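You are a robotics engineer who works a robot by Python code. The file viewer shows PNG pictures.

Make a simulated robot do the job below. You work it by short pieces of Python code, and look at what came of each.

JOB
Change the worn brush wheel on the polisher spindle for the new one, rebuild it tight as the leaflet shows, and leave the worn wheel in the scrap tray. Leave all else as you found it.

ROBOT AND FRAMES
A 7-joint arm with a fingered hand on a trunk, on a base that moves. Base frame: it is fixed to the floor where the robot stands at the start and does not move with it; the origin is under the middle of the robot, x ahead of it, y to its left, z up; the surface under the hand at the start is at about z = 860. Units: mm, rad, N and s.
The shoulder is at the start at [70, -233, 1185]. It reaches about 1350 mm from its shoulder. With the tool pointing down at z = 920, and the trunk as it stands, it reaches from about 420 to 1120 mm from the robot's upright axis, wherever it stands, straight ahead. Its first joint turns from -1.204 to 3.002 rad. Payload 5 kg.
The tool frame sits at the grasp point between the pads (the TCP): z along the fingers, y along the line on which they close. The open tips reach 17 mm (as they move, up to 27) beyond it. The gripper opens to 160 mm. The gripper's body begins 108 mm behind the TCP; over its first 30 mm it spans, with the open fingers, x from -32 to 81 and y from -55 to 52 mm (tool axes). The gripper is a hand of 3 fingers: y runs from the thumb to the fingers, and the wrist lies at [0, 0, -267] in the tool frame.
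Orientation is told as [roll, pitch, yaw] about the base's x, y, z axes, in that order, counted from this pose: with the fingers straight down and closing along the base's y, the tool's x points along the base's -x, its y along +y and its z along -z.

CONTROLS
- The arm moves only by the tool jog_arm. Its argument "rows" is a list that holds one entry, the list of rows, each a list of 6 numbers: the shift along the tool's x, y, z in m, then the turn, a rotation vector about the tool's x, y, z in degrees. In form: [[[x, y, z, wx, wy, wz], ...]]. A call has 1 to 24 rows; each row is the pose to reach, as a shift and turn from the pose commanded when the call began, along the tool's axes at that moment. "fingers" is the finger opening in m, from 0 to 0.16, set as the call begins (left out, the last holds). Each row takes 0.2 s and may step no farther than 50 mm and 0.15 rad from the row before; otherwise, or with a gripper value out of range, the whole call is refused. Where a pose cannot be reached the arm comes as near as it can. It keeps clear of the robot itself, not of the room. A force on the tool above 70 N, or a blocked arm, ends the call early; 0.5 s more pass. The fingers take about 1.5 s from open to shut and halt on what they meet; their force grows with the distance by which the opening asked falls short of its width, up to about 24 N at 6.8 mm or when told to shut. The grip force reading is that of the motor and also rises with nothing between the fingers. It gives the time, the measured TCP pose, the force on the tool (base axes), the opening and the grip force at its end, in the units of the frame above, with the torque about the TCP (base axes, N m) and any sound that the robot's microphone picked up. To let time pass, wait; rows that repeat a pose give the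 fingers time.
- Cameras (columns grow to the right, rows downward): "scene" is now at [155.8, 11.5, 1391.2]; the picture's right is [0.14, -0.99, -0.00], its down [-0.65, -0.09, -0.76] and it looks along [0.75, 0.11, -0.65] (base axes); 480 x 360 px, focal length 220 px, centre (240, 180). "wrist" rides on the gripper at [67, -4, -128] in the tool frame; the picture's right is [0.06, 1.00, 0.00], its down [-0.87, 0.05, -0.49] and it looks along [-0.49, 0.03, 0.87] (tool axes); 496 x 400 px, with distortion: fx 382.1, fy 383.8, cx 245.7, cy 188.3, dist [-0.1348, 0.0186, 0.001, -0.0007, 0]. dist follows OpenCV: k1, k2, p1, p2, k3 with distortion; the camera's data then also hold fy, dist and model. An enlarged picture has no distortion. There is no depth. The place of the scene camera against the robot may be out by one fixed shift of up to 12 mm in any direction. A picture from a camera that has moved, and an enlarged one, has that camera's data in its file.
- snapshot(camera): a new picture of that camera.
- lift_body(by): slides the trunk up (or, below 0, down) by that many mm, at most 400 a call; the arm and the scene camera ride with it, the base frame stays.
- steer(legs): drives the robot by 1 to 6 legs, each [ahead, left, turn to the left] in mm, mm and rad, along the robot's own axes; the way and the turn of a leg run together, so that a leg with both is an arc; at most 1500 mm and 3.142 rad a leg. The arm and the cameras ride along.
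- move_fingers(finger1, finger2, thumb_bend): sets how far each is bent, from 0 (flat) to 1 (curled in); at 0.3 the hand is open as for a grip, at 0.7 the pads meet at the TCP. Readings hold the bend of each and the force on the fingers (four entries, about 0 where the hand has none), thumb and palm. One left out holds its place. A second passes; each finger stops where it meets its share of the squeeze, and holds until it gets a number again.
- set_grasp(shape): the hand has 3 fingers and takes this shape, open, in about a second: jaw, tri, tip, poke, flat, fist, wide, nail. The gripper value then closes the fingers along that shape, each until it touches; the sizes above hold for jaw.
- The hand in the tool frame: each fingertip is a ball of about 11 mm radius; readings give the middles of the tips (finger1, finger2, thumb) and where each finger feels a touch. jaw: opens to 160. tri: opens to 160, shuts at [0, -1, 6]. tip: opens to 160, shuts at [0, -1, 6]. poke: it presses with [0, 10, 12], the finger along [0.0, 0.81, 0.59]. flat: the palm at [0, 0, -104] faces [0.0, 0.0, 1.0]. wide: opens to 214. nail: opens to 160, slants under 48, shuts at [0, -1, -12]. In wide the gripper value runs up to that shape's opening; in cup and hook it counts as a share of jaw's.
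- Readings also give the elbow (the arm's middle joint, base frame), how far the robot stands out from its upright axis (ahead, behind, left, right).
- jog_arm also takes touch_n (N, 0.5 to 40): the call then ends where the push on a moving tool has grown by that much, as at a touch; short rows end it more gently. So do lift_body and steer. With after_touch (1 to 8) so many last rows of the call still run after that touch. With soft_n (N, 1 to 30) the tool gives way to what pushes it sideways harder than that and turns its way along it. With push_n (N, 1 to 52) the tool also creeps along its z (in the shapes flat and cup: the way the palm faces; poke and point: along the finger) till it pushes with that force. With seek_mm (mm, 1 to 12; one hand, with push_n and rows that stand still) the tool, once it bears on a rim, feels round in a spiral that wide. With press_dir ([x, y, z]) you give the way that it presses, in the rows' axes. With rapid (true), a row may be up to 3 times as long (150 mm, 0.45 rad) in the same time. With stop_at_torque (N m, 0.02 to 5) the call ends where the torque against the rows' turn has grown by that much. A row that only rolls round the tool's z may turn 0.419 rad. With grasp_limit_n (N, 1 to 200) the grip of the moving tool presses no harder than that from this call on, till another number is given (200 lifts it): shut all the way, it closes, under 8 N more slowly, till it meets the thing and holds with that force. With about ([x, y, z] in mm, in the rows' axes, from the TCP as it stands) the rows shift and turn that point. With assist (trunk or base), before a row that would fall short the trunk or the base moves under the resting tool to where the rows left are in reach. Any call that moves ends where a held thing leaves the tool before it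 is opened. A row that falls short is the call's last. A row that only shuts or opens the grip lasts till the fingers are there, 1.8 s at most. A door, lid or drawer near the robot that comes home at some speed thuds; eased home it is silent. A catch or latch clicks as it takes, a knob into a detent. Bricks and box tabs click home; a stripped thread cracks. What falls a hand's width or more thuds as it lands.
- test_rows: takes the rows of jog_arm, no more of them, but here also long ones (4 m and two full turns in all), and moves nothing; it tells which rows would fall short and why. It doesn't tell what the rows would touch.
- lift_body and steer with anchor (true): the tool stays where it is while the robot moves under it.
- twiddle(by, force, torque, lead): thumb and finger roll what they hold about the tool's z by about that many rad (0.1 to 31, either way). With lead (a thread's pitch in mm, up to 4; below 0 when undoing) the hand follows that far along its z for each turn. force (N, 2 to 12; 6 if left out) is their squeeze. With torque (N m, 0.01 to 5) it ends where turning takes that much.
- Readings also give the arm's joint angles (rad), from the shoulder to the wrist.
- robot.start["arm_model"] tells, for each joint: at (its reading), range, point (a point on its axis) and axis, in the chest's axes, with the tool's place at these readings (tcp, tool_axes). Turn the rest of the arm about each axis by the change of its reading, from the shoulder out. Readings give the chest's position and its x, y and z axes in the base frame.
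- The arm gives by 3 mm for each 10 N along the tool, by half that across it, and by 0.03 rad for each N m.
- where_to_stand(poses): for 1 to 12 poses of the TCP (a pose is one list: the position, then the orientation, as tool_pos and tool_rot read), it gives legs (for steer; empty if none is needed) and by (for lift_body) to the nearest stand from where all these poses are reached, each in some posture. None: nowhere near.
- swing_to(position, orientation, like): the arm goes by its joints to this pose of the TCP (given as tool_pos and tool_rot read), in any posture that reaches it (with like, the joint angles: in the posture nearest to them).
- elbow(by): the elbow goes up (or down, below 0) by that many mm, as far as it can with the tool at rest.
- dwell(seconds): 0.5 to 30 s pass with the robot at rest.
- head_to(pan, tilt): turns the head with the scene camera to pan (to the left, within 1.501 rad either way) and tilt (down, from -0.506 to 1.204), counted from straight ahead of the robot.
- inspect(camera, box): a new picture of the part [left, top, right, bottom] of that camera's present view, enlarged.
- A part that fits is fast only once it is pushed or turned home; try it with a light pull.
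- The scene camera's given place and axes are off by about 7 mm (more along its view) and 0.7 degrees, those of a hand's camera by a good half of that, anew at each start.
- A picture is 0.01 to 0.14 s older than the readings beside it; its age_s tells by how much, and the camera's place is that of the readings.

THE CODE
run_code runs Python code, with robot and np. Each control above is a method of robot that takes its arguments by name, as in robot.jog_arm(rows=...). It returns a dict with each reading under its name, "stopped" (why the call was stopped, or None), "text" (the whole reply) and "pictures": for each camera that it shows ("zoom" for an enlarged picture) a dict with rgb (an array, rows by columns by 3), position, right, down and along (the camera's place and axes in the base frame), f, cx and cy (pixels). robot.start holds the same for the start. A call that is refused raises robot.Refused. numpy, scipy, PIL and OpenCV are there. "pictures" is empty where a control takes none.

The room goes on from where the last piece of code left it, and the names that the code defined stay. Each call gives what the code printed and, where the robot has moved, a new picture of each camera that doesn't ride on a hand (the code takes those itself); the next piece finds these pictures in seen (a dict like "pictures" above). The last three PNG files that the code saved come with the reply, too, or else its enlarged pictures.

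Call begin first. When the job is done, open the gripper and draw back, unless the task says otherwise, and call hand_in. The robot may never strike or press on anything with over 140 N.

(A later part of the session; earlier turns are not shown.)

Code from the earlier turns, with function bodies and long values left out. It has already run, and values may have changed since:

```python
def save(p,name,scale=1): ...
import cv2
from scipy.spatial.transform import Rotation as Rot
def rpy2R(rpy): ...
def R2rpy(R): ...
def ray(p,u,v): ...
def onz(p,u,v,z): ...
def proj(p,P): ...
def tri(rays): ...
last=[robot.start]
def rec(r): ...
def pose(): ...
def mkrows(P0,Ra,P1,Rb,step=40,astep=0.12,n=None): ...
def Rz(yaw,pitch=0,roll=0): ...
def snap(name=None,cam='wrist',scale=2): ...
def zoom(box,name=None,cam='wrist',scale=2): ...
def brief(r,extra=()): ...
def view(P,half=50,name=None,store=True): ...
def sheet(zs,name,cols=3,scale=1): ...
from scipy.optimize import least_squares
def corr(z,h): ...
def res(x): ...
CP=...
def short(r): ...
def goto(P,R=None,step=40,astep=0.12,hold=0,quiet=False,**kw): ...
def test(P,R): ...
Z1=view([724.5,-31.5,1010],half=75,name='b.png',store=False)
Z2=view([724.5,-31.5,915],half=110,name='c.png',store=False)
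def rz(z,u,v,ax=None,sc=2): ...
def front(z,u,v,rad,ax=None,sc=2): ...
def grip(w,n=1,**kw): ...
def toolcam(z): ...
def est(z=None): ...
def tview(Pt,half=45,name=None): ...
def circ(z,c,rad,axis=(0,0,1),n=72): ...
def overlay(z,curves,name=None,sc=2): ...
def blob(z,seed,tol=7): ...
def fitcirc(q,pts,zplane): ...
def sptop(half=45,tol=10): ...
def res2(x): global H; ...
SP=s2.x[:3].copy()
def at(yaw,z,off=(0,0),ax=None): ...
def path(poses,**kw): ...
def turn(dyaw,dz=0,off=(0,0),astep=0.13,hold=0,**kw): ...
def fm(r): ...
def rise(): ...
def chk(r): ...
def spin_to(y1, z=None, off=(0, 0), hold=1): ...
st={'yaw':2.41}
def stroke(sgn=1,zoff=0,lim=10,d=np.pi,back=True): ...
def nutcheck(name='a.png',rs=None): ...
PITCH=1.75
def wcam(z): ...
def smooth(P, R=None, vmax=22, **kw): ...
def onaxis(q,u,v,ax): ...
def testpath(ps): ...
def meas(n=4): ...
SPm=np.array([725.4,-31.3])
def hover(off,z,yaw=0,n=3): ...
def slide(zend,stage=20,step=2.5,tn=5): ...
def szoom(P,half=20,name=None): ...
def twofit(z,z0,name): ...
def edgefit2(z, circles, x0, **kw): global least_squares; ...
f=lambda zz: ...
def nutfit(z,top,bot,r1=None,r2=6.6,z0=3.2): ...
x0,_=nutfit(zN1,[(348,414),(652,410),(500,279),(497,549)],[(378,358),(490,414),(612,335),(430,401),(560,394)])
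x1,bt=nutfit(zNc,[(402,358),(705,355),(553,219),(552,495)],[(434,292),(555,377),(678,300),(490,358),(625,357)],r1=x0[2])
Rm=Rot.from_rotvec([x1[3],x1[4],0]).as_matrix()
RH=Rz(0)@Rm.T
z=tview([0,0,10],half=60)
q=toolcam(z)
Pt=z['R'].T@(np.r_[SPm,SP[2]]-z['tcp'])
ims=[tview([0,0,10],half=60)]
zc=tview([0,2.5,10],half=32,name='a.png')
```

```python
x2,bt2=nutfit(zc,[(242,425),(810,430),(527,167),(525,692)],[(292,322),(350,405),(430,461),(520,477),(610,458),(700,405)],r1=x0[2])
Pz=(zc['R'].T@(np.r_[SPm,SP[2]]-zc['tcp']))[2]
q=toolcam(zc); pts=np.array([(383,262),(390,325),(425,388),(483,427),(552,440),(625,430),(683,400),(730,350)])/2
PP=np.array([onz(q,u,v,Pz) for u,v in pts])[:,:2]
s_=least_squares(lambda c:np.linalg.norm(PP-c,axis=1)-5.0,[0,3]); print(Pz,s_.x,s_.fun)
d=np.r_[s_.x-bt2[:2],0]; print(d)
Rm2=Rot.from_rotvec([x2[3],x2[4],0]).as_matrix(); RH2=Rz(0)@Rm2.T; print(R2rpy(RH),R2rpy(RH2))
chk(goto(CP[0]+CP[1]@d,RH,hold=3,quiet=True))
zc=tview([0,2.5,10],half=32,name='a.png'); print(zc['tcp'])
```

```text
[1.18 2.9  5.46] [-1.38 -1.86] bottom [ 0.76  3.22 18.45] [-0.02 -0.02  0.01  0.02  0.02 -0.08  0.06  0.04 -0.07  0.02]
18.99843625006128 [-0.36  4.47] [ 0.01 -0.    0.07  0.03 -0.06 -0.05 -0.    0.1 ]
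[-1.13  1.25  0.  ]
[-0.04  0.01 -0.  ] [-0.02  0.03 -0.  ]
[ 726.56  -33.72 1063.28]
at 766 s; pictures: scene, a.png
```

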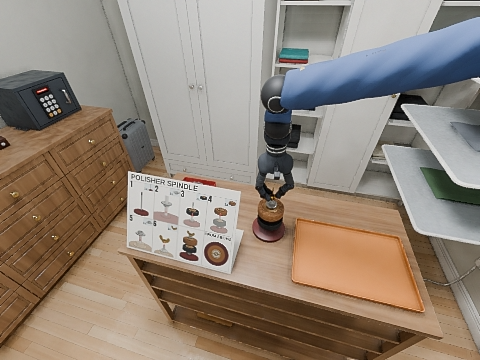

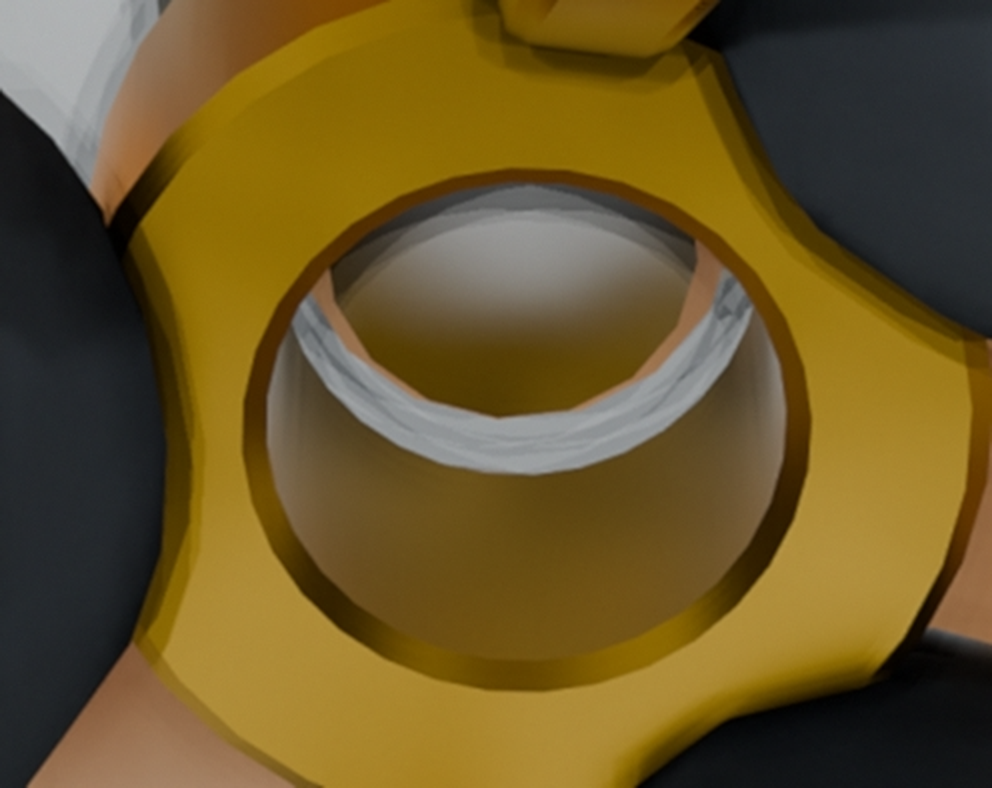

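```python
ims=[]
for i in range(9):
    r=chk(goto(CP[0]+[0,0,-1.5],RH,step=0.5,hold=3,quiet=True)); print(CP[0][2],fm(r)[2:])
    ims.append(tview([0,2.5,10],half=40))
    if r['mean force'][2]>0.8: break
sheet(ims,'a.png',cols=3)
```

```text
1062.7373805092734 ([727.8, -32.6, 1062.1], [-0.17, 0.31, -0.91], [0.01, 0.02, 0.02], 10.2, [5.7, 3.9, 8.1], [])
1061.2373805092734 ([725.4, -33.3, 1061.7], [0.57, 0.25, -0.82], [-0.02, -0.01, 0.0], 10.2, [5.5, 4.1, 7.9], [])
1059.7373805092734 ([726.3, -32.8, 1059.1], [0.53, -0.72, -0.17], [0.0, -0.03, 0.0], 10.2, [5.3, 4.0, 8.8], [])
1058.2373805092734 ([726.4, -33.0, 1056.5], [0.37, -0.32, -0.65], [-0.04, 0.0, -0.02], 10.2, [5.6, 3.9, 8.3], [])
1056.7373805092734 ([726.0, -32.2, 1057.7], [1.16, -0.07, -0.48], [-0.01, -0.01, 0.0], 10.2, [5.3, 4.4, 8.4], [])
1055.2373805092734 ([727.5, -31.4, 1054.5], [0.19, -1.88, -0.12], [-0.1, 0.0, -0.03], 11.3, [5.8, 3.6, 9.6], [])
1053.7373805092734 ([726.8, -32.5, 1052.3], [0.48, 0.19, -0.49], [-0.01, 0.0, -0.01], 11.3, [6.2, 3.8, 8.2], [])
1052.2373805092734 ([726.9, -32.8, 1051.8], [-0.05, -0.2, -0.84], [0.03, -0.01, 0.01], 11.3, [6.3, 3.7, 8.3], [])
1050.7373805092734 ([727.8, -32.8, 1049.5], [-0.64, -0.73, -0.68], [-0.04, 0.05, -0.03], 11.3, [6.3, 3.3, 8.4], [])
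at 779 s; pictures: scene, a.png
```

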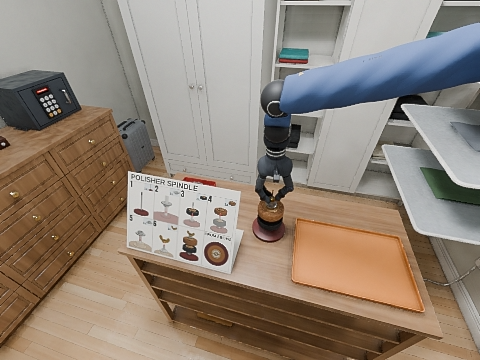

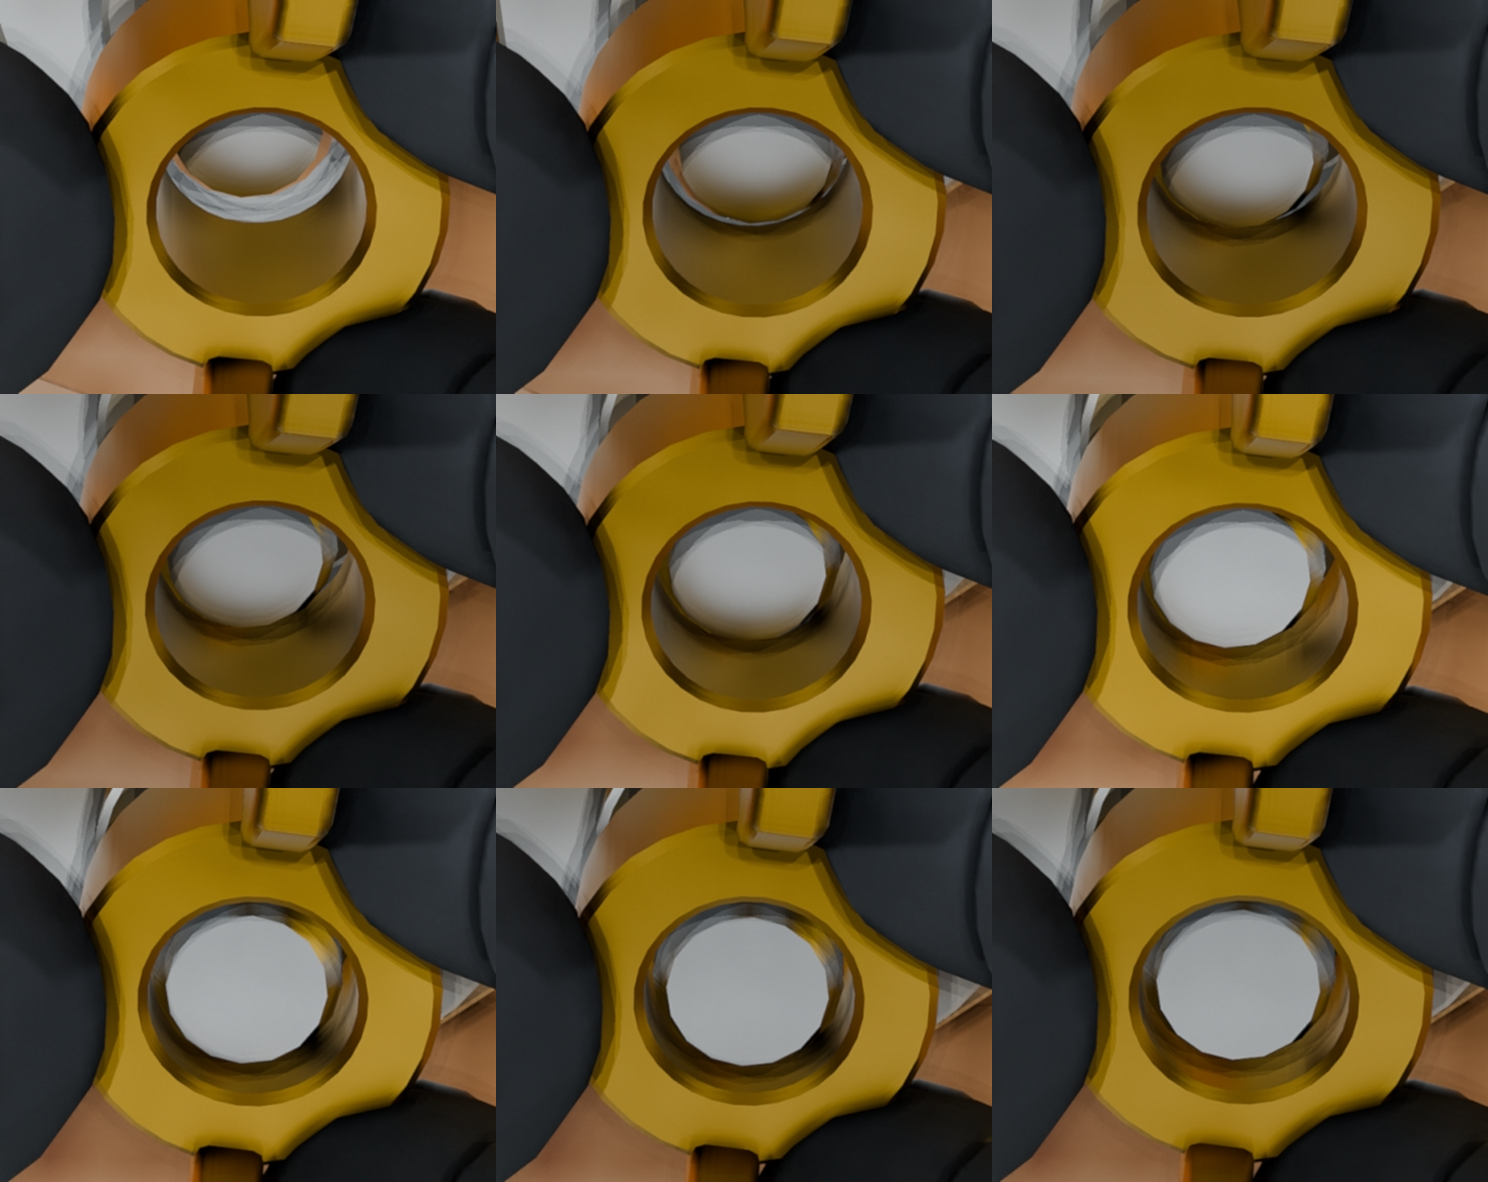

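```python
ims=[]
for i in range(5):
    r=chk(goto(CP[0]+[0,0,-0.8],RH,step=0.4,hold=3,quiet=True)); print(CP[0][2],fm(r)[2:])
    if r['mean force'][2]>0.8: break
ims.append(tview([0,2.5,10],half=60))
chk(grip(0,n=2,grasp_limit_n=3)); chk(grip(30)); chk(grip(76))
ims.append(tview([0,2.5,10],half=60))
chk(goto([SPm[0],SPm[1],1046],Rz(0),step=3,hold=2))
z=sptop(half=60); print(z['Pt'],z['rad'],z['sd']); ims.append(z)
ims.append(snap()); ims[-1]=ims[-1]['rgb'][:394]
sheet(ims,'a.png',cols=2)
```

```text
1049.9373805092735 ([727.3, -33.5, 1049.6], [0.9, -2.18, -0.42], [-0.02, -0.01, 0.0], 10.9, [4.9, 4.0, 9.0], [])
1049.1373805092735 ([727.1, -33.4, 1049.5], [3.13, -2.81, 0.01], [-0.03, -0.02, 0.03], 10.9, [4.5, 4.6, 9.7], [])
1048.3373805092735 ([727.0, -33.4, 1049.2], [3.37, -2.47, 2.06], [-0.03, 0.0, 0.0], 11.0, [4.5, 4.8, 10.4], [])
{'t': 787.2, 'tool_pos': [723.6, -31.0, 1045.9], 'tool_rot': [-0.006, 0.0, 0.002], 'force': [0.7, 0.4, 0.2], 'mean force': [0.25, -0.12, -0.04], 'moment': [-0.01, 0.0, -0.01], 'grip_width': 75.7, 'grip_force': 0.1, 'joint angles': [1.881, 0.372, -2.004, 1.843, -1.199, 0.192, 1.435], "joints allow a turn about the tool's z of": [1.571, -4.538]}
   cmd [ 725.4  -31.3 1046. ] meas-cmd [-1.8  0.3 -0.1] [-6.   -0.01  2.  ]
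[-1.22 -0.34  1.19] 4.946348430620535 0.04325104664235718
at 787 s; pictures: scene, a.png
```

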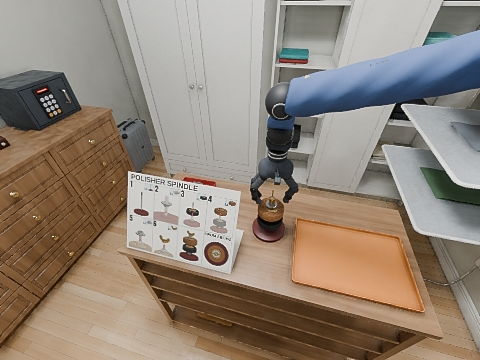

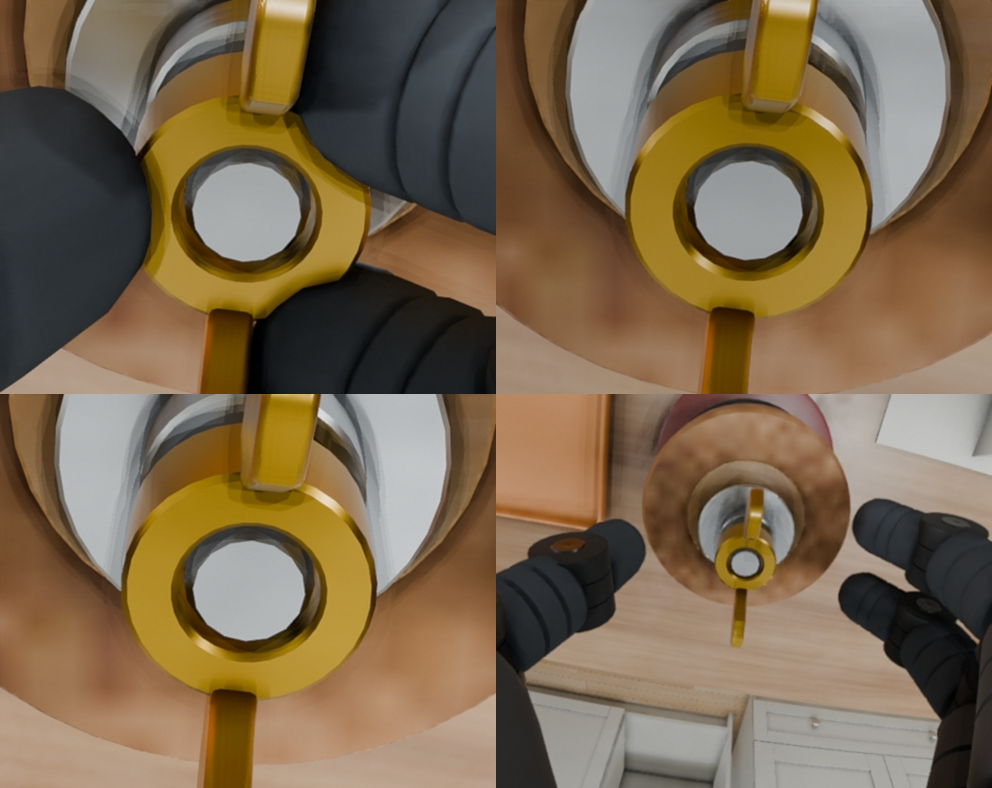

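```python
SPc=np.array([726.0,-31.5]); st['yaw']=0; cs=[]
for y in (0.8,1.6,2.4,3.09):
    spin_to(y,1045,hold=2); z=sptop(half=50); cs.append((CP[0]+CP[1]@z['Pt'])[:2]); print(z['Pt'],z['rad'],z['tcp']-CP[0])
SPc=np.mean(cs,0); print(SPc)
spin_to(3.09,1045,hold=2)
down={'a':0.0}
def cw(d=np.pi,push=1.0,lim=10,tq=0.18,back=True,dz=None):
    r=chk(grip(0,n=3,grasp_limit_n=lim)); w=r['grip_width']
    if push: r=chk(goto(CP[0]+[0,0,-push],hold=2,quiet=True)); print(' push',r['mean force'])
    y0=st['yaw']
    r=turn(-d,-d/(2*np.pi)*PITCH if dz is None else dz,astep=0.145,hold=2,stop_at_torque=tq)
    y1=r['tool_rot'][2]; done=(y0-y1+0.3)%(2*np.pi)-0.3
    if not r['stopped']: done=d
    down['a']+=done; st['yaw']=y0-done
    print(round(down['a']/2/np.pi,2),w,fm(r))
    if back and not r['stopped']:
        chk(grip(76)); spin_to(st['yaw']+np.pi,1045-down['a']/(2*np.pi)*PITCH)
    return r
ims=[tview([0,0,0],half=60)]
for i in range(2):
    r=cw()
    ims.append(tview([0,0,0],half=60))
    if r['stopped']: break
sheet(ims,'a.png',cols=3)
```

```text
[-0.25  0.6   0.16] 4.977657943104972 [ 0.43  0.49 -0.21]
[-0.38 -0.29  1.37] 4.9609883078421815 [-0.42 -0.15  1.  ]
[-1.01 -0.86 -0.19] 4.930618370872024 [ 0.53 -1.59 -0.57]
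[ 0.11 -0.25 -0.72] 4.916793034344139 [-0.99  0.68 -1.09]
[726.   -30.86]
 push [-0.29, -0.18, 1.97]
0.5 12.3 (None, -0.052, [725.3, -30.6, 1042.6], [-3.86, -0.34, 1.33], [-0.01, 0.02, 0.07], 11.5, [7.8, 4.6, 9.3], [])
 push [2.9, -1.44, 0.58]
1.0 10.5 (None, -0.054, [727.6, -30.9, 1042.7], [-0.66, 0.72, -0.07], [0.0, 0.0, 0.05], 9.5, [5.0, 8.2, 9.1], [])
at 827 s; pictures: scene, a.png
```

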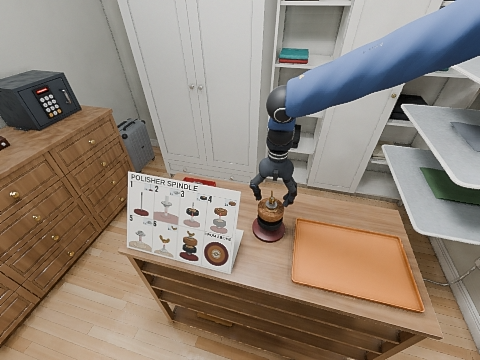

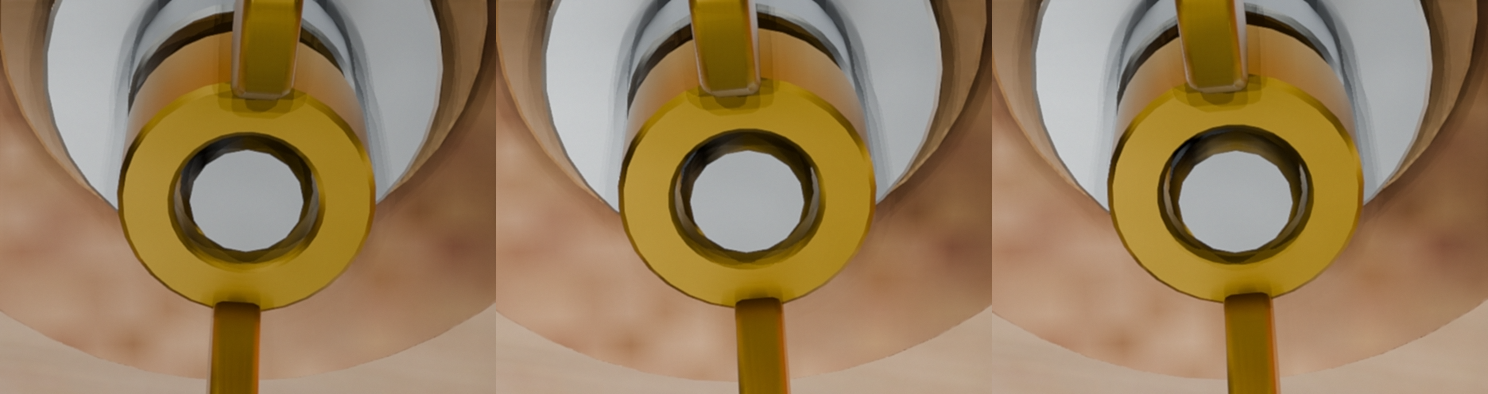

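```python
ims=[]
for i in range(8):
    r=cw(push=0.4)
    ims.append(tview([0,0,0],half=60))
    if r['stopped']: break
sheet(ims,'a.png',cols=3)
```

```text
push [0.4, -0.42, 0.36]
1.5 10.6 (None, -0.049, [725.6, -30.6, 1041.8], [-3.24, 1.75, 1.05], [0.02, 0.02, 0.0], 11.3, [5.7, 7.9, 9.4], [])
 push [1.54, 0.16, -0.05]
2.0 13.4 (None, -0.056, [725.4, -31.8, 1040.6], [-3.03, -2.32, -0.07], [0.02, 0.04, 0.06], 11.5, [4.5, 4.9, 9.5], [])
 push [0.81, 0.25, 0.46]
2.5 13.3 (None, -0.054, [725.5, -32.1, 1038.6], [-3.57, 0.8, 0.24], [0.05, 0.02, 0.04], 12.4, [5.5, 6.1, 7.8], [])
 push [0.43, 0.8, -0.02]
3.0 11.3 (None, -0.053, [725.0, -32.0, 1039.0], [-3.26, -3.08, -0.6], [0.02, 0.02, 0.06], 11.5, [4.7, 5.4, 9.8], [])
 push [0.66, -1.52, -0.24]
3.5 14.1 (None, -0.049, [726.0, -30.9, 1037.6], [-3.6, 1.18, 0.19], [0.07, 0.04, 0.02], 12.9, [5.4, 5.6, 7.6], [])
 push [0.92, 0.85, -0.16]
4.0 12.9 (None, -0.047, [726.1, -31.3, 1037.6], [-3.65, -0.73, 1.52], [-0.01, 0.0, 0.19], 11.2, [6.1, 7.4, 9.5], [])
 push [1.2, 1.49, 0.42]
4.06 12.4 ('stopped in row 4: the torque grew by the amount asked; the commanded pose is now the measured one', 2.687, [728.5, -32.3, 1039.0], [4.9, -2.4, 0.2], [-0.06, 0.01, 0.11], 12.1, [1.3, 8.3, 9.4], [])
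at 930 s; pictures: scene, a.png
```

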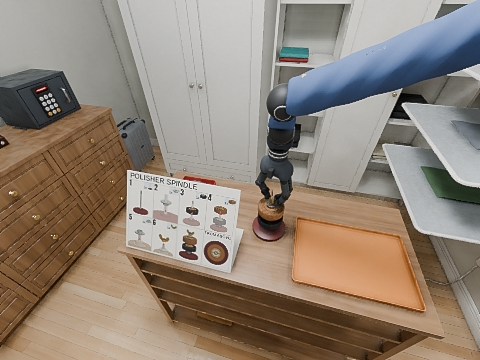

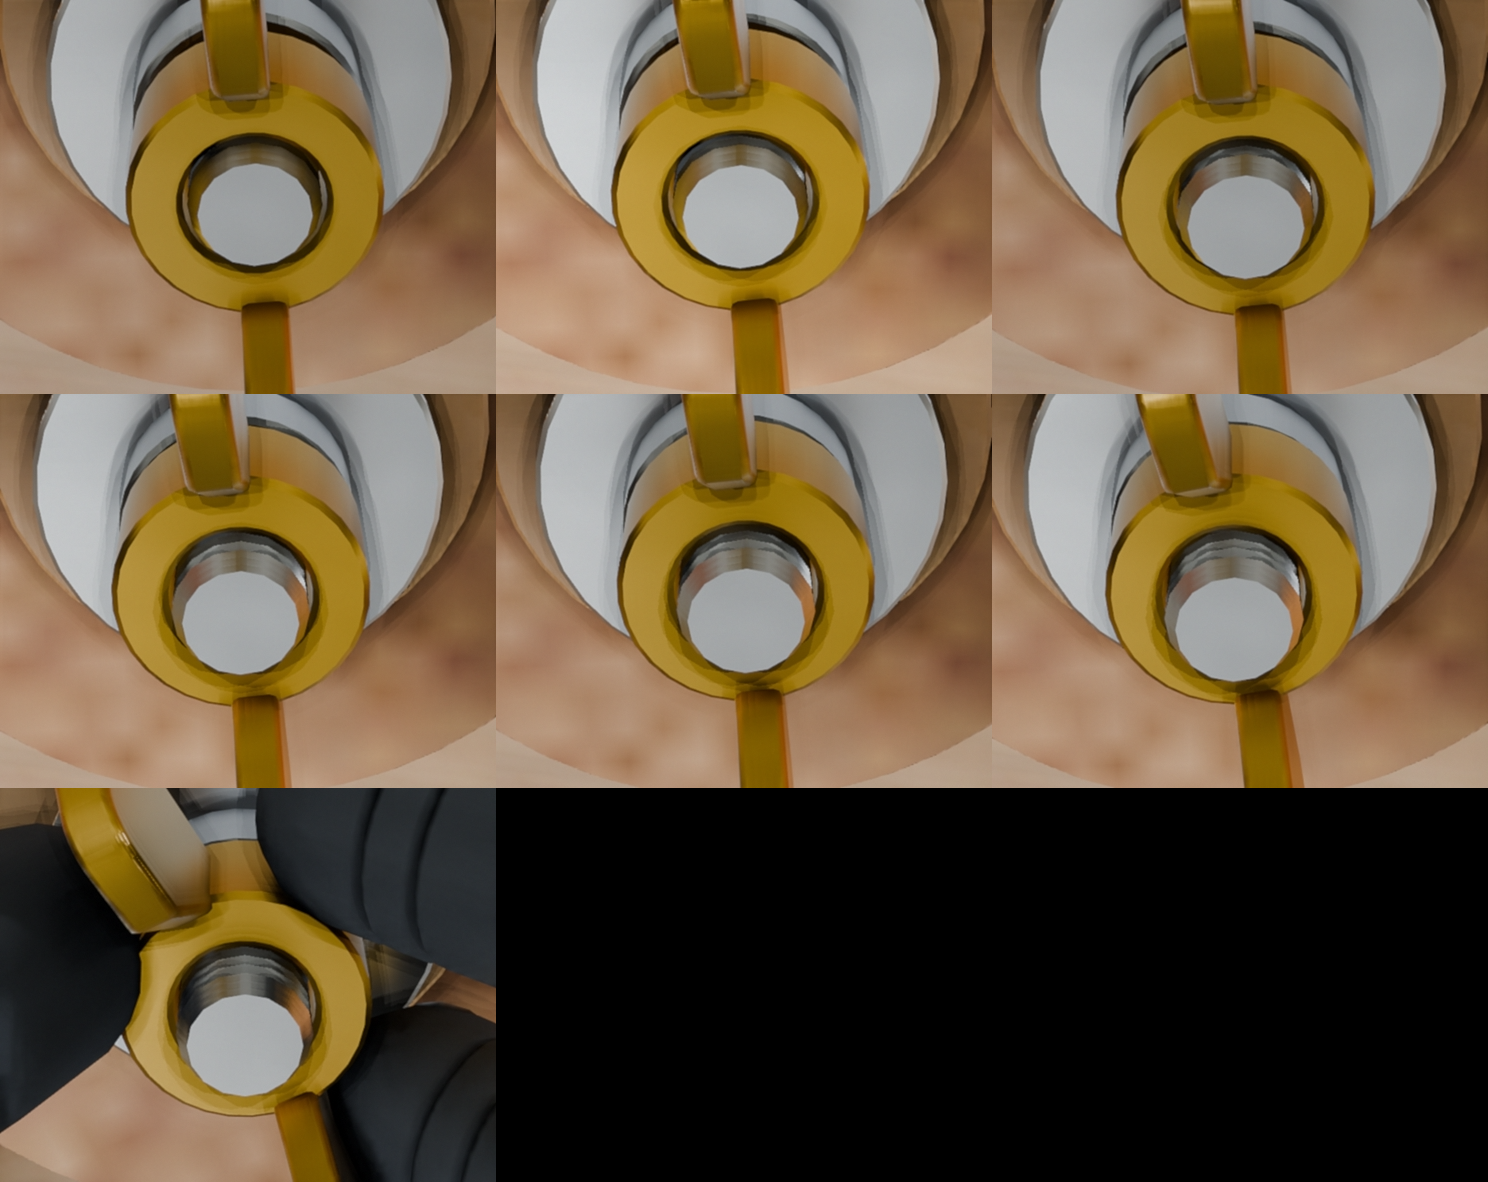

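```python
chk(grip(76)); spin_to(3.2,1039,hold=2)
def wingang(z=None):
    # direction of the wings in the base frame, from the gold pixels beyond the body
    if z is None: z=tview([0,0,-5],half=110)
    q=wcam(z); hsv=cv2.cvtColor(np.asarray(z['rgb']).astype(np.uint8),cv2.COLOR_RGB2HSV)
    m=(hsv[...,0]>=19)&(hsv[...,0]<=32)&(hsv[...,1]>150)&(hsv[...,2]>60)
    return z,m
zt0=tview([0,0,-5],half=110,name='a.png')
r=chk(grip(0,n=3,grasp_limit_n=200)); r=chk(grip(0,n=3)); print(fm(r))
ims=[]
for i in range(14):
    r=turn(-0.05,-0.014,astep=0.025,hold=3); st['yaw']-=0.05; print(fm(r))
    ims.append(tview([0,0,-5],half=110))
    if r['stopped'] or r['moment'][2]>0.47: break
sheet(ims[::-1][:6][::-1],'b.png',cols=3)
```

```text
(None, -3.081, [724.7, -31.3, 1039.1], [0.3, 0.77, -0.26], [-0.02, -0.01, 0.02], 11.0, [8.7, 6.7, 15.7], [])
(None, -3.125, [725.9, -30.9, 1038.4], [0.39, -0.23, 0.43], [-0.03, -0.02, 0.08], 10.9, [13.4, 10.9, 21.3], [])
(None, 3.11, [726.2, -30.8, 1038.3], [0.52, -0.1, -0.05], [-0.01, -0.02, 0.13], 11.1, [13.4, 11.3, 21.1], [])
(None, 3.059, [726.2, -30.8, 1038.4], [4.23, -0.96, -0.15], [-0.05, -0.02, 0.19], 11.5, [15.0, 12.0, 19.7], [])
(None, 3.009, [725.7, -31.2, 1038.7], [4.9, -0.42, -0.2], [-0.02, 0.05, 0.28], 10.8, [13.4, 13.6, 21.8], [])
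(None, 2.959, [726.1, -31.3, 1038.9], [4.46, -2.44, -0.11], [-0.03, 0.0, 0.3], 10.7, [13.6, 14.5, 21.3], [])
(None, 2.914, [726.2, -31.5, 1039.0], [4.16, -1.6, 0.46], [-0.03, 0.0, 0.36], 10.4, [13.2, 14.7, 22.2], [])
(None, 2.86, [726.2, -31.6, 1038.9], [3.93, -2.02, 0.07], [-0.03, 0.03, 0.36], 10.4, [12.9, 15.2, 22.1], [])
(None, 2.813, [726.2, -31.5, 1038.9], [3.8, -2.85, 0.33], [-0.05, -0.01, 0.34], 10.4, [13.1, 15.3, 21.8], [])
(None, 2.766, [725.9, -32.6, 1037.7], [3.61, -3.17, 0.28], [-0.04, 0.01, 0.36], 10.9, [11.6, 16.2, 21.3], [])
(None, 2.714, [725.4, -33.1, 1037.4], [3.1, -5.54, -0.19], [-0.04, 0.02, 0.42], 11.1, [11.7, 17.6, 20.7], [])
(None, 2.662, [725.3, -30.3, 1039.6], [-0.21, -5.32, -0.16], [-0.04, 0.06, 0.4], 11.4, [9.6, 18.0, 19.6], [])
(None, 2.614, [725.1, -32.1, 1038.7], [0.26, -3.88, 0.43], [-0.01, 0.06, 0.47], 11.0, [7.7, 19.0, 20.1], [])
(None, 2.565, [726.5, -32.5, 1038.7], [0.06, -4.42, 0.28], [-0.04, 0.07, 0.41], 10.7, [5.4, 20.2, 19.3], [])
(None, 2.512, [726.3, -32.3, 1038.8], [2.4, -6.66, 0.38], [-0.05, 0.01, 0.37], 10.8, [3.5, 20.4, 18.9], [])
at 952 s; pictures: scene, a.png, b.png
```

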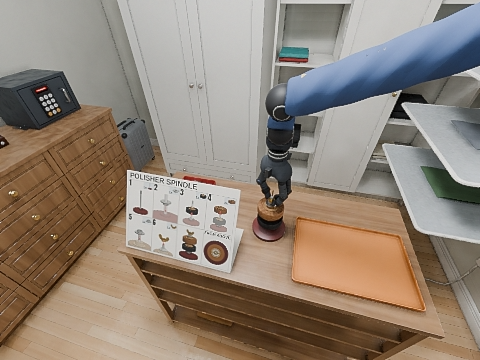

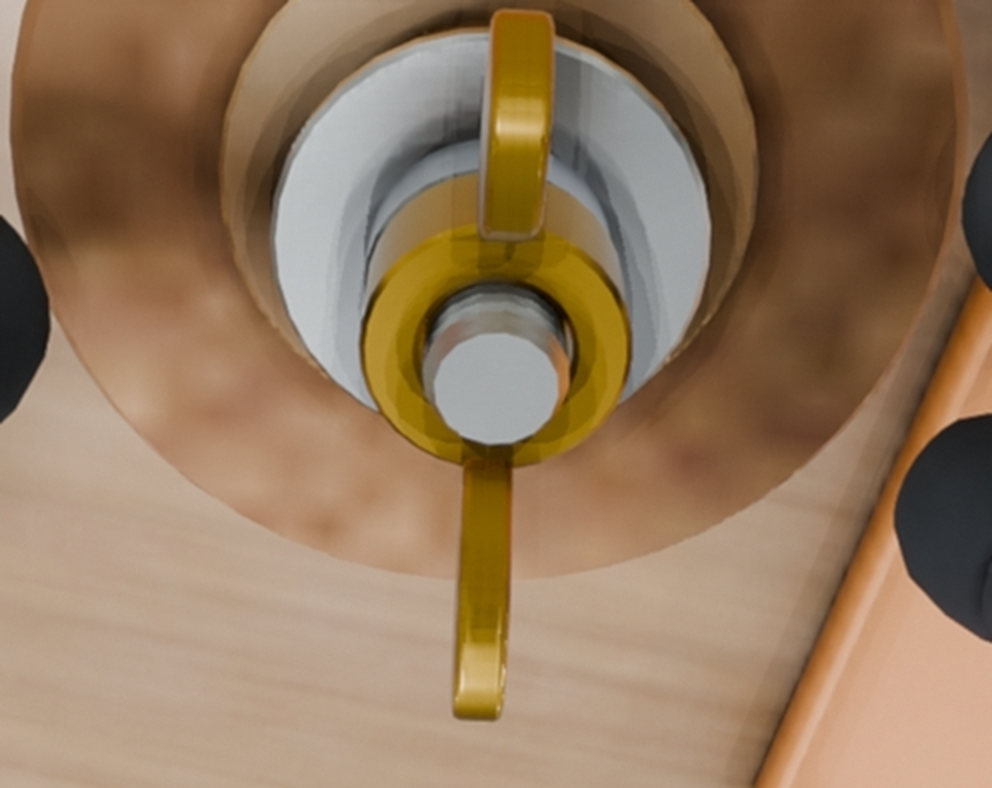

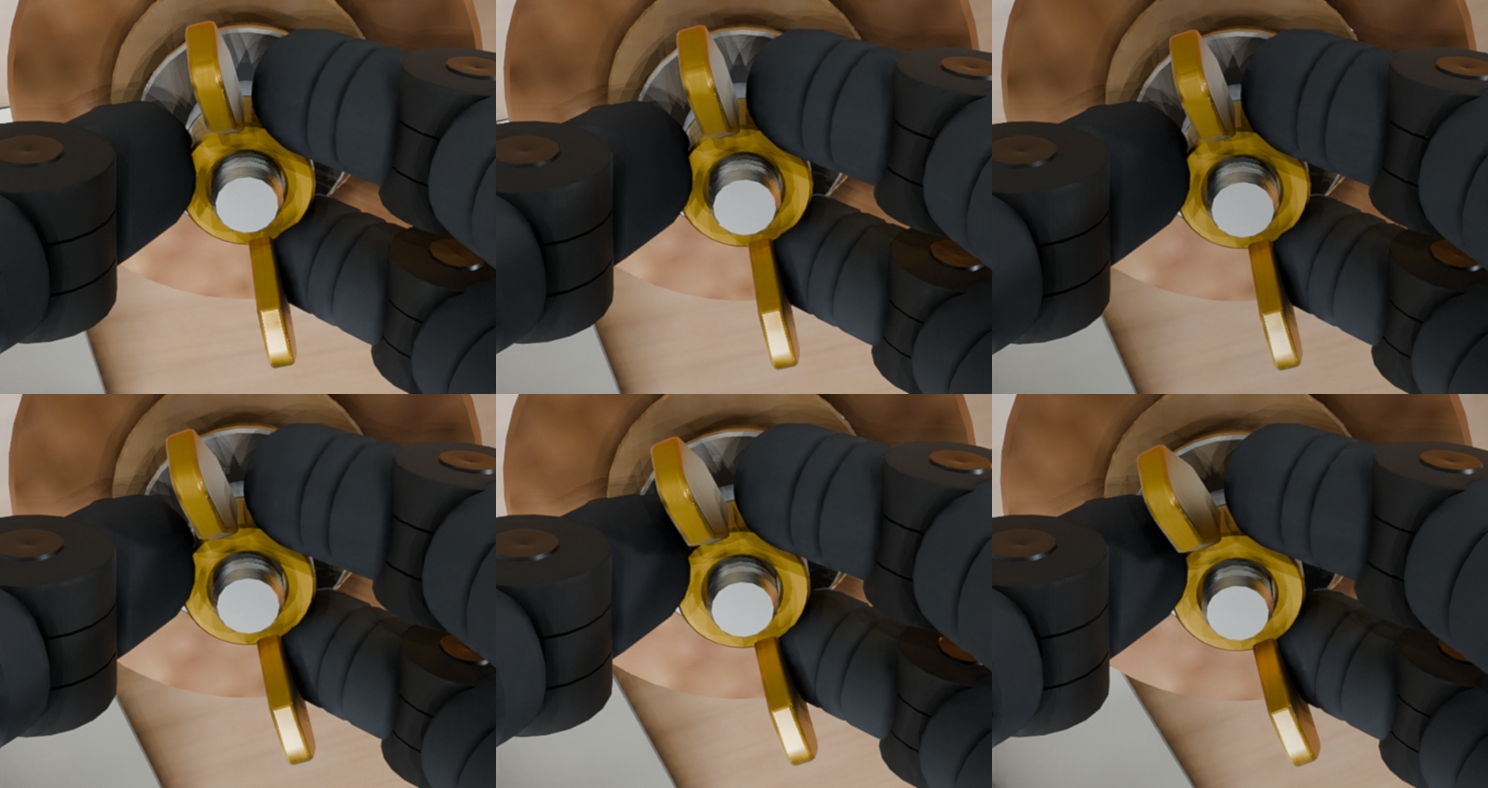

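```python
r=turn(0.2,0,astep=0.05,hold=1); st['yaw']+=0.2
chk(grip(76)); spin_to(2.9,1049,hold=2)
zt1=tview([0,0,3],half=110,name='a.png'); print(zt1['tcp'],R2rpy(zt1['R']))
```

```text
[ 725.12  -32.5  1047.98] [-0.   0.   2.9]
at 956 s; pictures: scene, a.png
```

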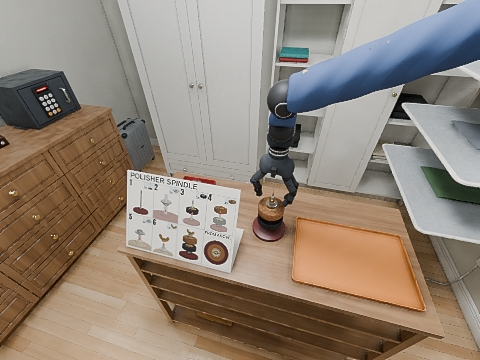

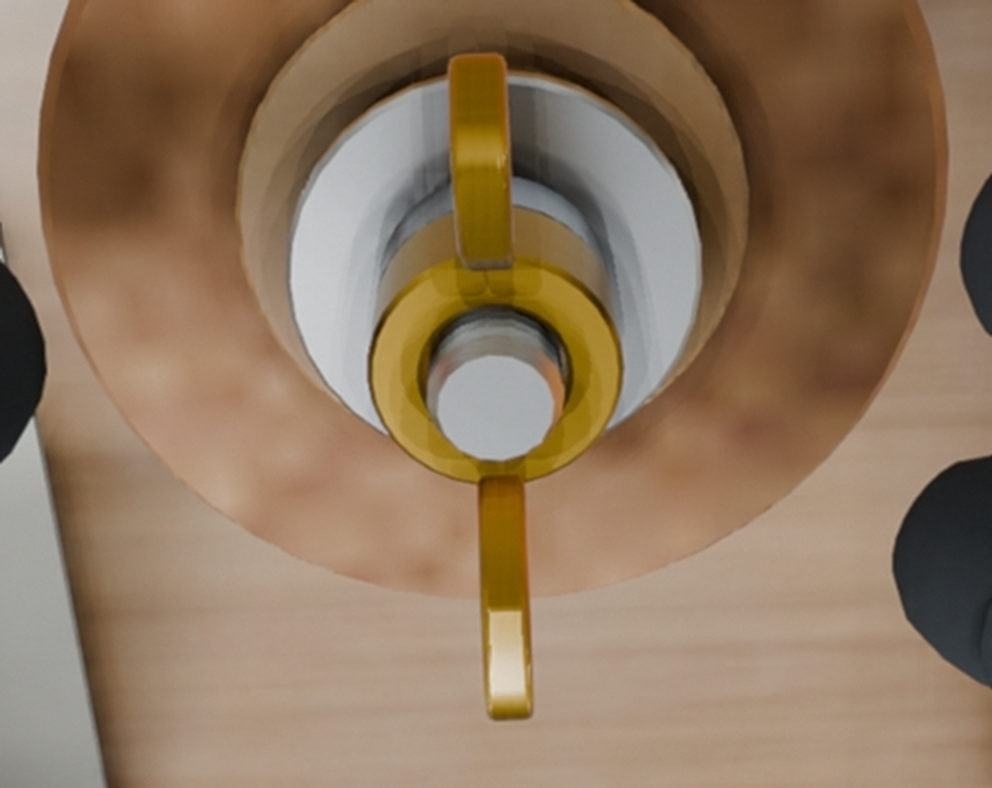

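```python
def wang(z,p1,p2,zz=1054.5):
    q=wcam(z); a=onz(q,p1[0]/2,p1[1]/2,zz); b=onz(q,p2[0]/2,p2[1]/2,zz); d=b-a
    return np.arctan2(d[1],d[0])%(2*np.pi),(a+b)/2
print(wang(zt0,(518,120),(479,682))); wa,_=wang(zt1,(479,160),(509,672)); print(wa,_)
OFF=(7.5,-0.6)
spin_to(wa-1.31,1049.5,hold=1)
chk(goto(*at(st['yaw'],1049.5,OFF),step=3,hold=2,quiet=True))
z=sptop(half=60); print(z['Pt'],z['rad'])
chk(goto(CP[0]+CP[1]@np.array([z['Pt'][0]-OFF[0],z['Pt'][1]-OFF[1],0]),hold=2,quiet=True))
r=chk(grip(55,n=3)); print(fm(r),r.get('touch'))
tview([5,0,3],half=130,name='a.png');
```

```text
(np.float64(3.2133894516753583), array([ 727.02,  -31.54, 1054.5 ]))
3.022153819654941 [ 726.37  -32.6  1054.5 ]
[8.23 1.4  3.84] 4.783260469847547
(None, 1.715, [721.7, -24.7, 1049.0], [-0.01, 0.06, 0.06], [-0.02, -0.03, 0.0], 54.7, [0.0, 0.1, 0.0], []) None
at 962 s; pictures: scene, a.png
```

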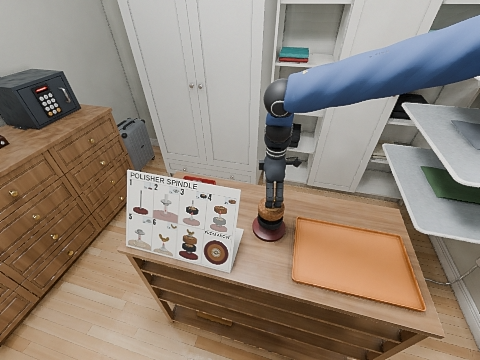

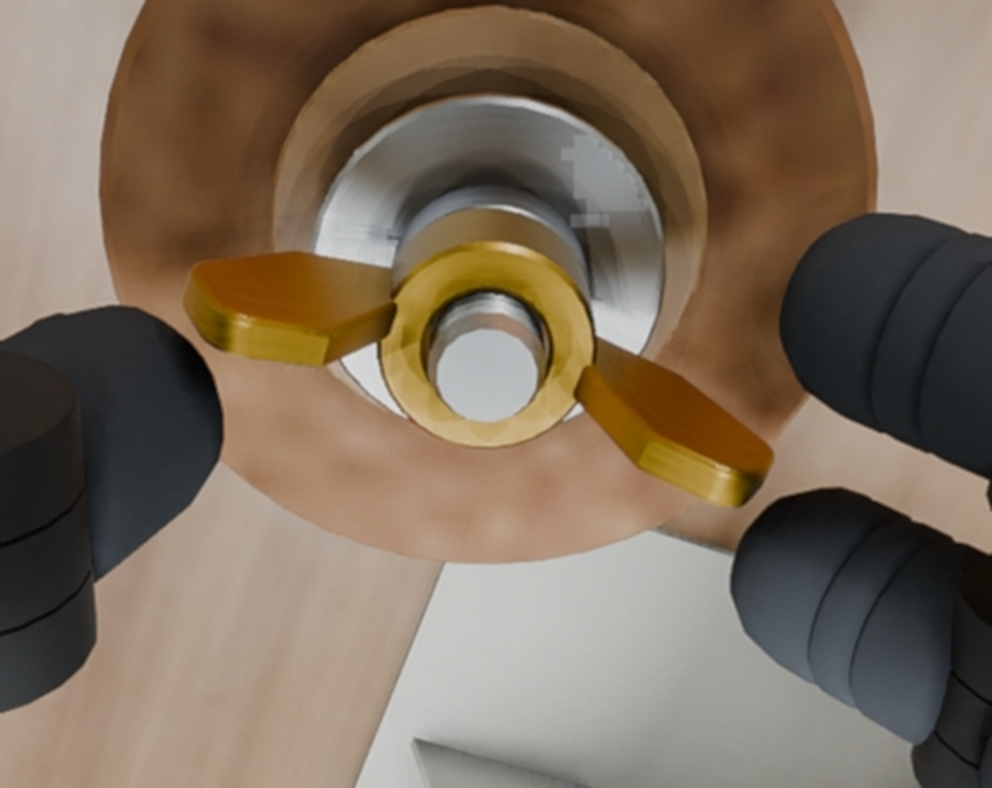

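```python
r=chk(grip(42,n=3)); print(fm(r),r.get('touch'))
r=chk(grip(30,n=3)); print(fm(r),r.get('touch'))
tview([5,0,3],half=130,name='a.png')
ims=[]
for i in range(22):
    f=np.array(last[0].get('mean force',[0,0,0]))
    if np.hypot(*f[:2])>2.5: chk(goto(CP[0]+np.r_[np.clip(f[:2]*0.1,-0.6,0.6),0],hold=1,quiet=True))
    r=turn(-0.02,0,off=OFF,astep=0.01,hold=3); st['yaw']-=0.02
    m=np.array(r['moment']); F=np.array(r['mean force']); arm=CP[1]@np.array([OFF[0],OFF[1],0])/1000
    tz=m[2]-np.cross(arm,F)[2]
    print(r['stopped'],r['tool_rot'][2],F,round(tz,2),r['grip_width'],fm(r)[6:])
    ims.append(tview([5,0,3],half=130))
    if r['stopped'] or tz>0.54 or np.hypot(*F[:2])>12: break
sheet([ims[0],ims[len(ims)//2],ims[-1]],'b.png',cols=3)
```

```text
(None, 1.715, [721.7, -24.7, 1049.0], [0.21, -0.3, 0.16], [-0.01, -0.03, -0.01], 42.6, [0.0, 0.0, 0.0], []) None
(None, 1.715, [721.7, -24.6, 1049.0], [0.26, 0.12, 0.14], [0.05, -0.01, -0.01], 31.9, [0.0, 0.1, 0.2], []) None
None 1.697 [0.33 0.35 0.14] -0.01 29.0 ([0.0, 0.0, 0.7], [])
None 1.676 [-0.11  1.63 -0.56] 0.02 31.0 ([0.0, 0.0, 1.4], [])
None 1.654 [-0.15  2.68  0.25] 0.06 30.1 ([0.1, 0.1, 2.1], [])
None 1.634 [-0.12  3.99  0.27] 0.12 31.3 ([0.0, 0.1, 3.9], [])
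None 1.62 [-0.11  2.63  0.33] 0.13 30.8 ([0.9, 0.0, 3.1], [])
None 1.603 [ 0.59  0.66 -1.34] 0.15 30.2 ([3.0, 0.1, 3.8], [])
None 1.586 [ 0.4  -0.86  1.76] 0.28 30.3 ([5.6, 0.0, 5.7], [])
None 1.565 [0.4  0.61 0.7 ] 0.52 30.5 ([8.9, 0.0, 10.1], [])
None 1.555 [0.65 0.22 0.95] 0.7 30.5 ([13.0, 0.0, 13.4], [])
at 976 s; pictures: scene, a.png, b.png
```

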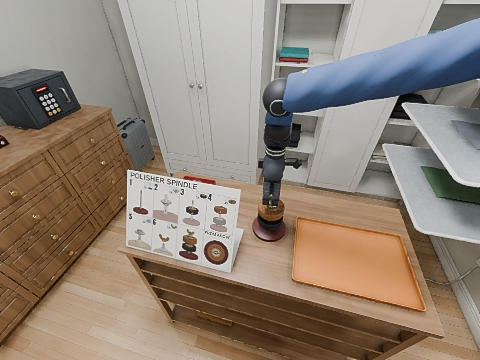

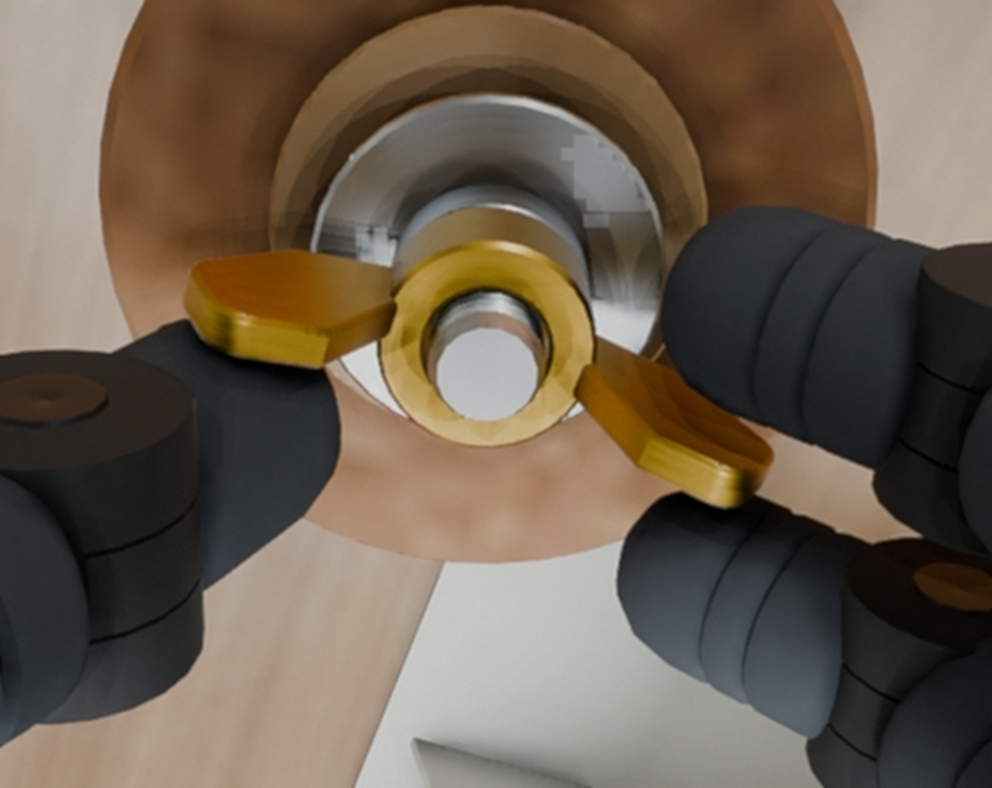

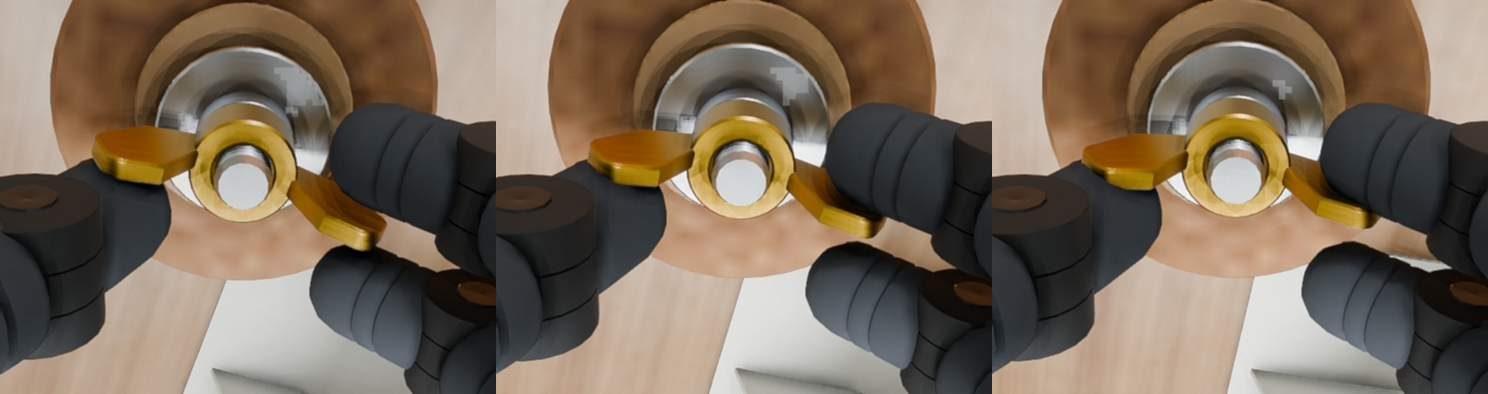

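```python
print([k for k in last[0]])
r=turn(0.12,0,off=OFF,astep=0.02,hold=2); st['yaw']+=0.12; print(fm(r))
r=chk(grip(80,n=2)); print(fm(r))
chk(goto(CP[0]+[0,0,60],step=10,quiet=True))
chk(goto(*at(1.6,1110),quiet=True)); st['yaw']=1.6
spin_to(2.9,1110); chk(goto(*at(2.9,1075),step=10,hold=2,quiet=True))
zt2=tview([0,0,30],half=100,name='c.png')
chk(goto(*at(2.9,1130),step=15,quiet=True,fingers=0.16))
spin_to(0.3,1130)
chk(goto([680,-80,1130],Rz(0.3),quiet=True))
chk(goto([613,-92,1130],Rz(0.5,-0.35),hold=1,quiet=True))
chk(goto([613,-92,1030],Rz(0.5,-0.7),hold=2))
V2=snap()
Z3=view([724.5,-31.5,1010],half=75,store=False)
Z4=view([724.5,-31.5,915],half=110,store=False)
sheet([Z1,Z3,Z2,Z4],'a.png',cols=2,scale=1.4)
save(V2,'b.png',2)
```

```text
['stopped', 'text', 't', 'tool_pos', 'tool_rot', 'force', 'mean force', 'moment', 'grip_width', 'grip_force', 'shape', 'bend', 'finger forces', 'fingertips', 'touch', 'joint angles', 'elbow', "joints allow a turn about the tool's z of", 'trunk travel left (down, up)', 'robot x, y, heading', 'stands out', 'chest position', 'chest axes', 'head pan, tilt', 'pictures']
(None, 1.655, [722.5, -22.9, 1049.9], [-0.53, -0.45, -0.45], [0.0, 0.01, 0.02], 30.7, [1.1, 0.1, 0.3], [])
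(None, 1.655, [722.5, -23.2, 1049.7], [0.07, 0.02, -0.07], [0.02, -0.01, 0.04], 79.8, [0.0, 0.1, 0.0], [])
{'t': 994.9, 'tool_pos': [615.3, -95.5, 1029.9], 'tool_rot': [0.0, -0.697, 0.505], 'force': [0.1, 0.4, 0.5], 'mean force': [0.02, 0.58, -0.17], 'moment': [0.02, 0.03, 0.01], 'grip_width': 160.0, 'grip_force': 0.2, 'joint angles': [1.796, 0.796, -2.091, 2.473, -0.803, -0.771, 0.888], "joints allow a turn about the tool's z of": [2.094, -3.84]}
   cmd [ 613.  -92. 1030.] meas-cmd [ 2.3 -3.5 -0.1] [-1.44  2.63  5.  ]
at 995 s; pictures: scene, c.png, a.png, b.png
```

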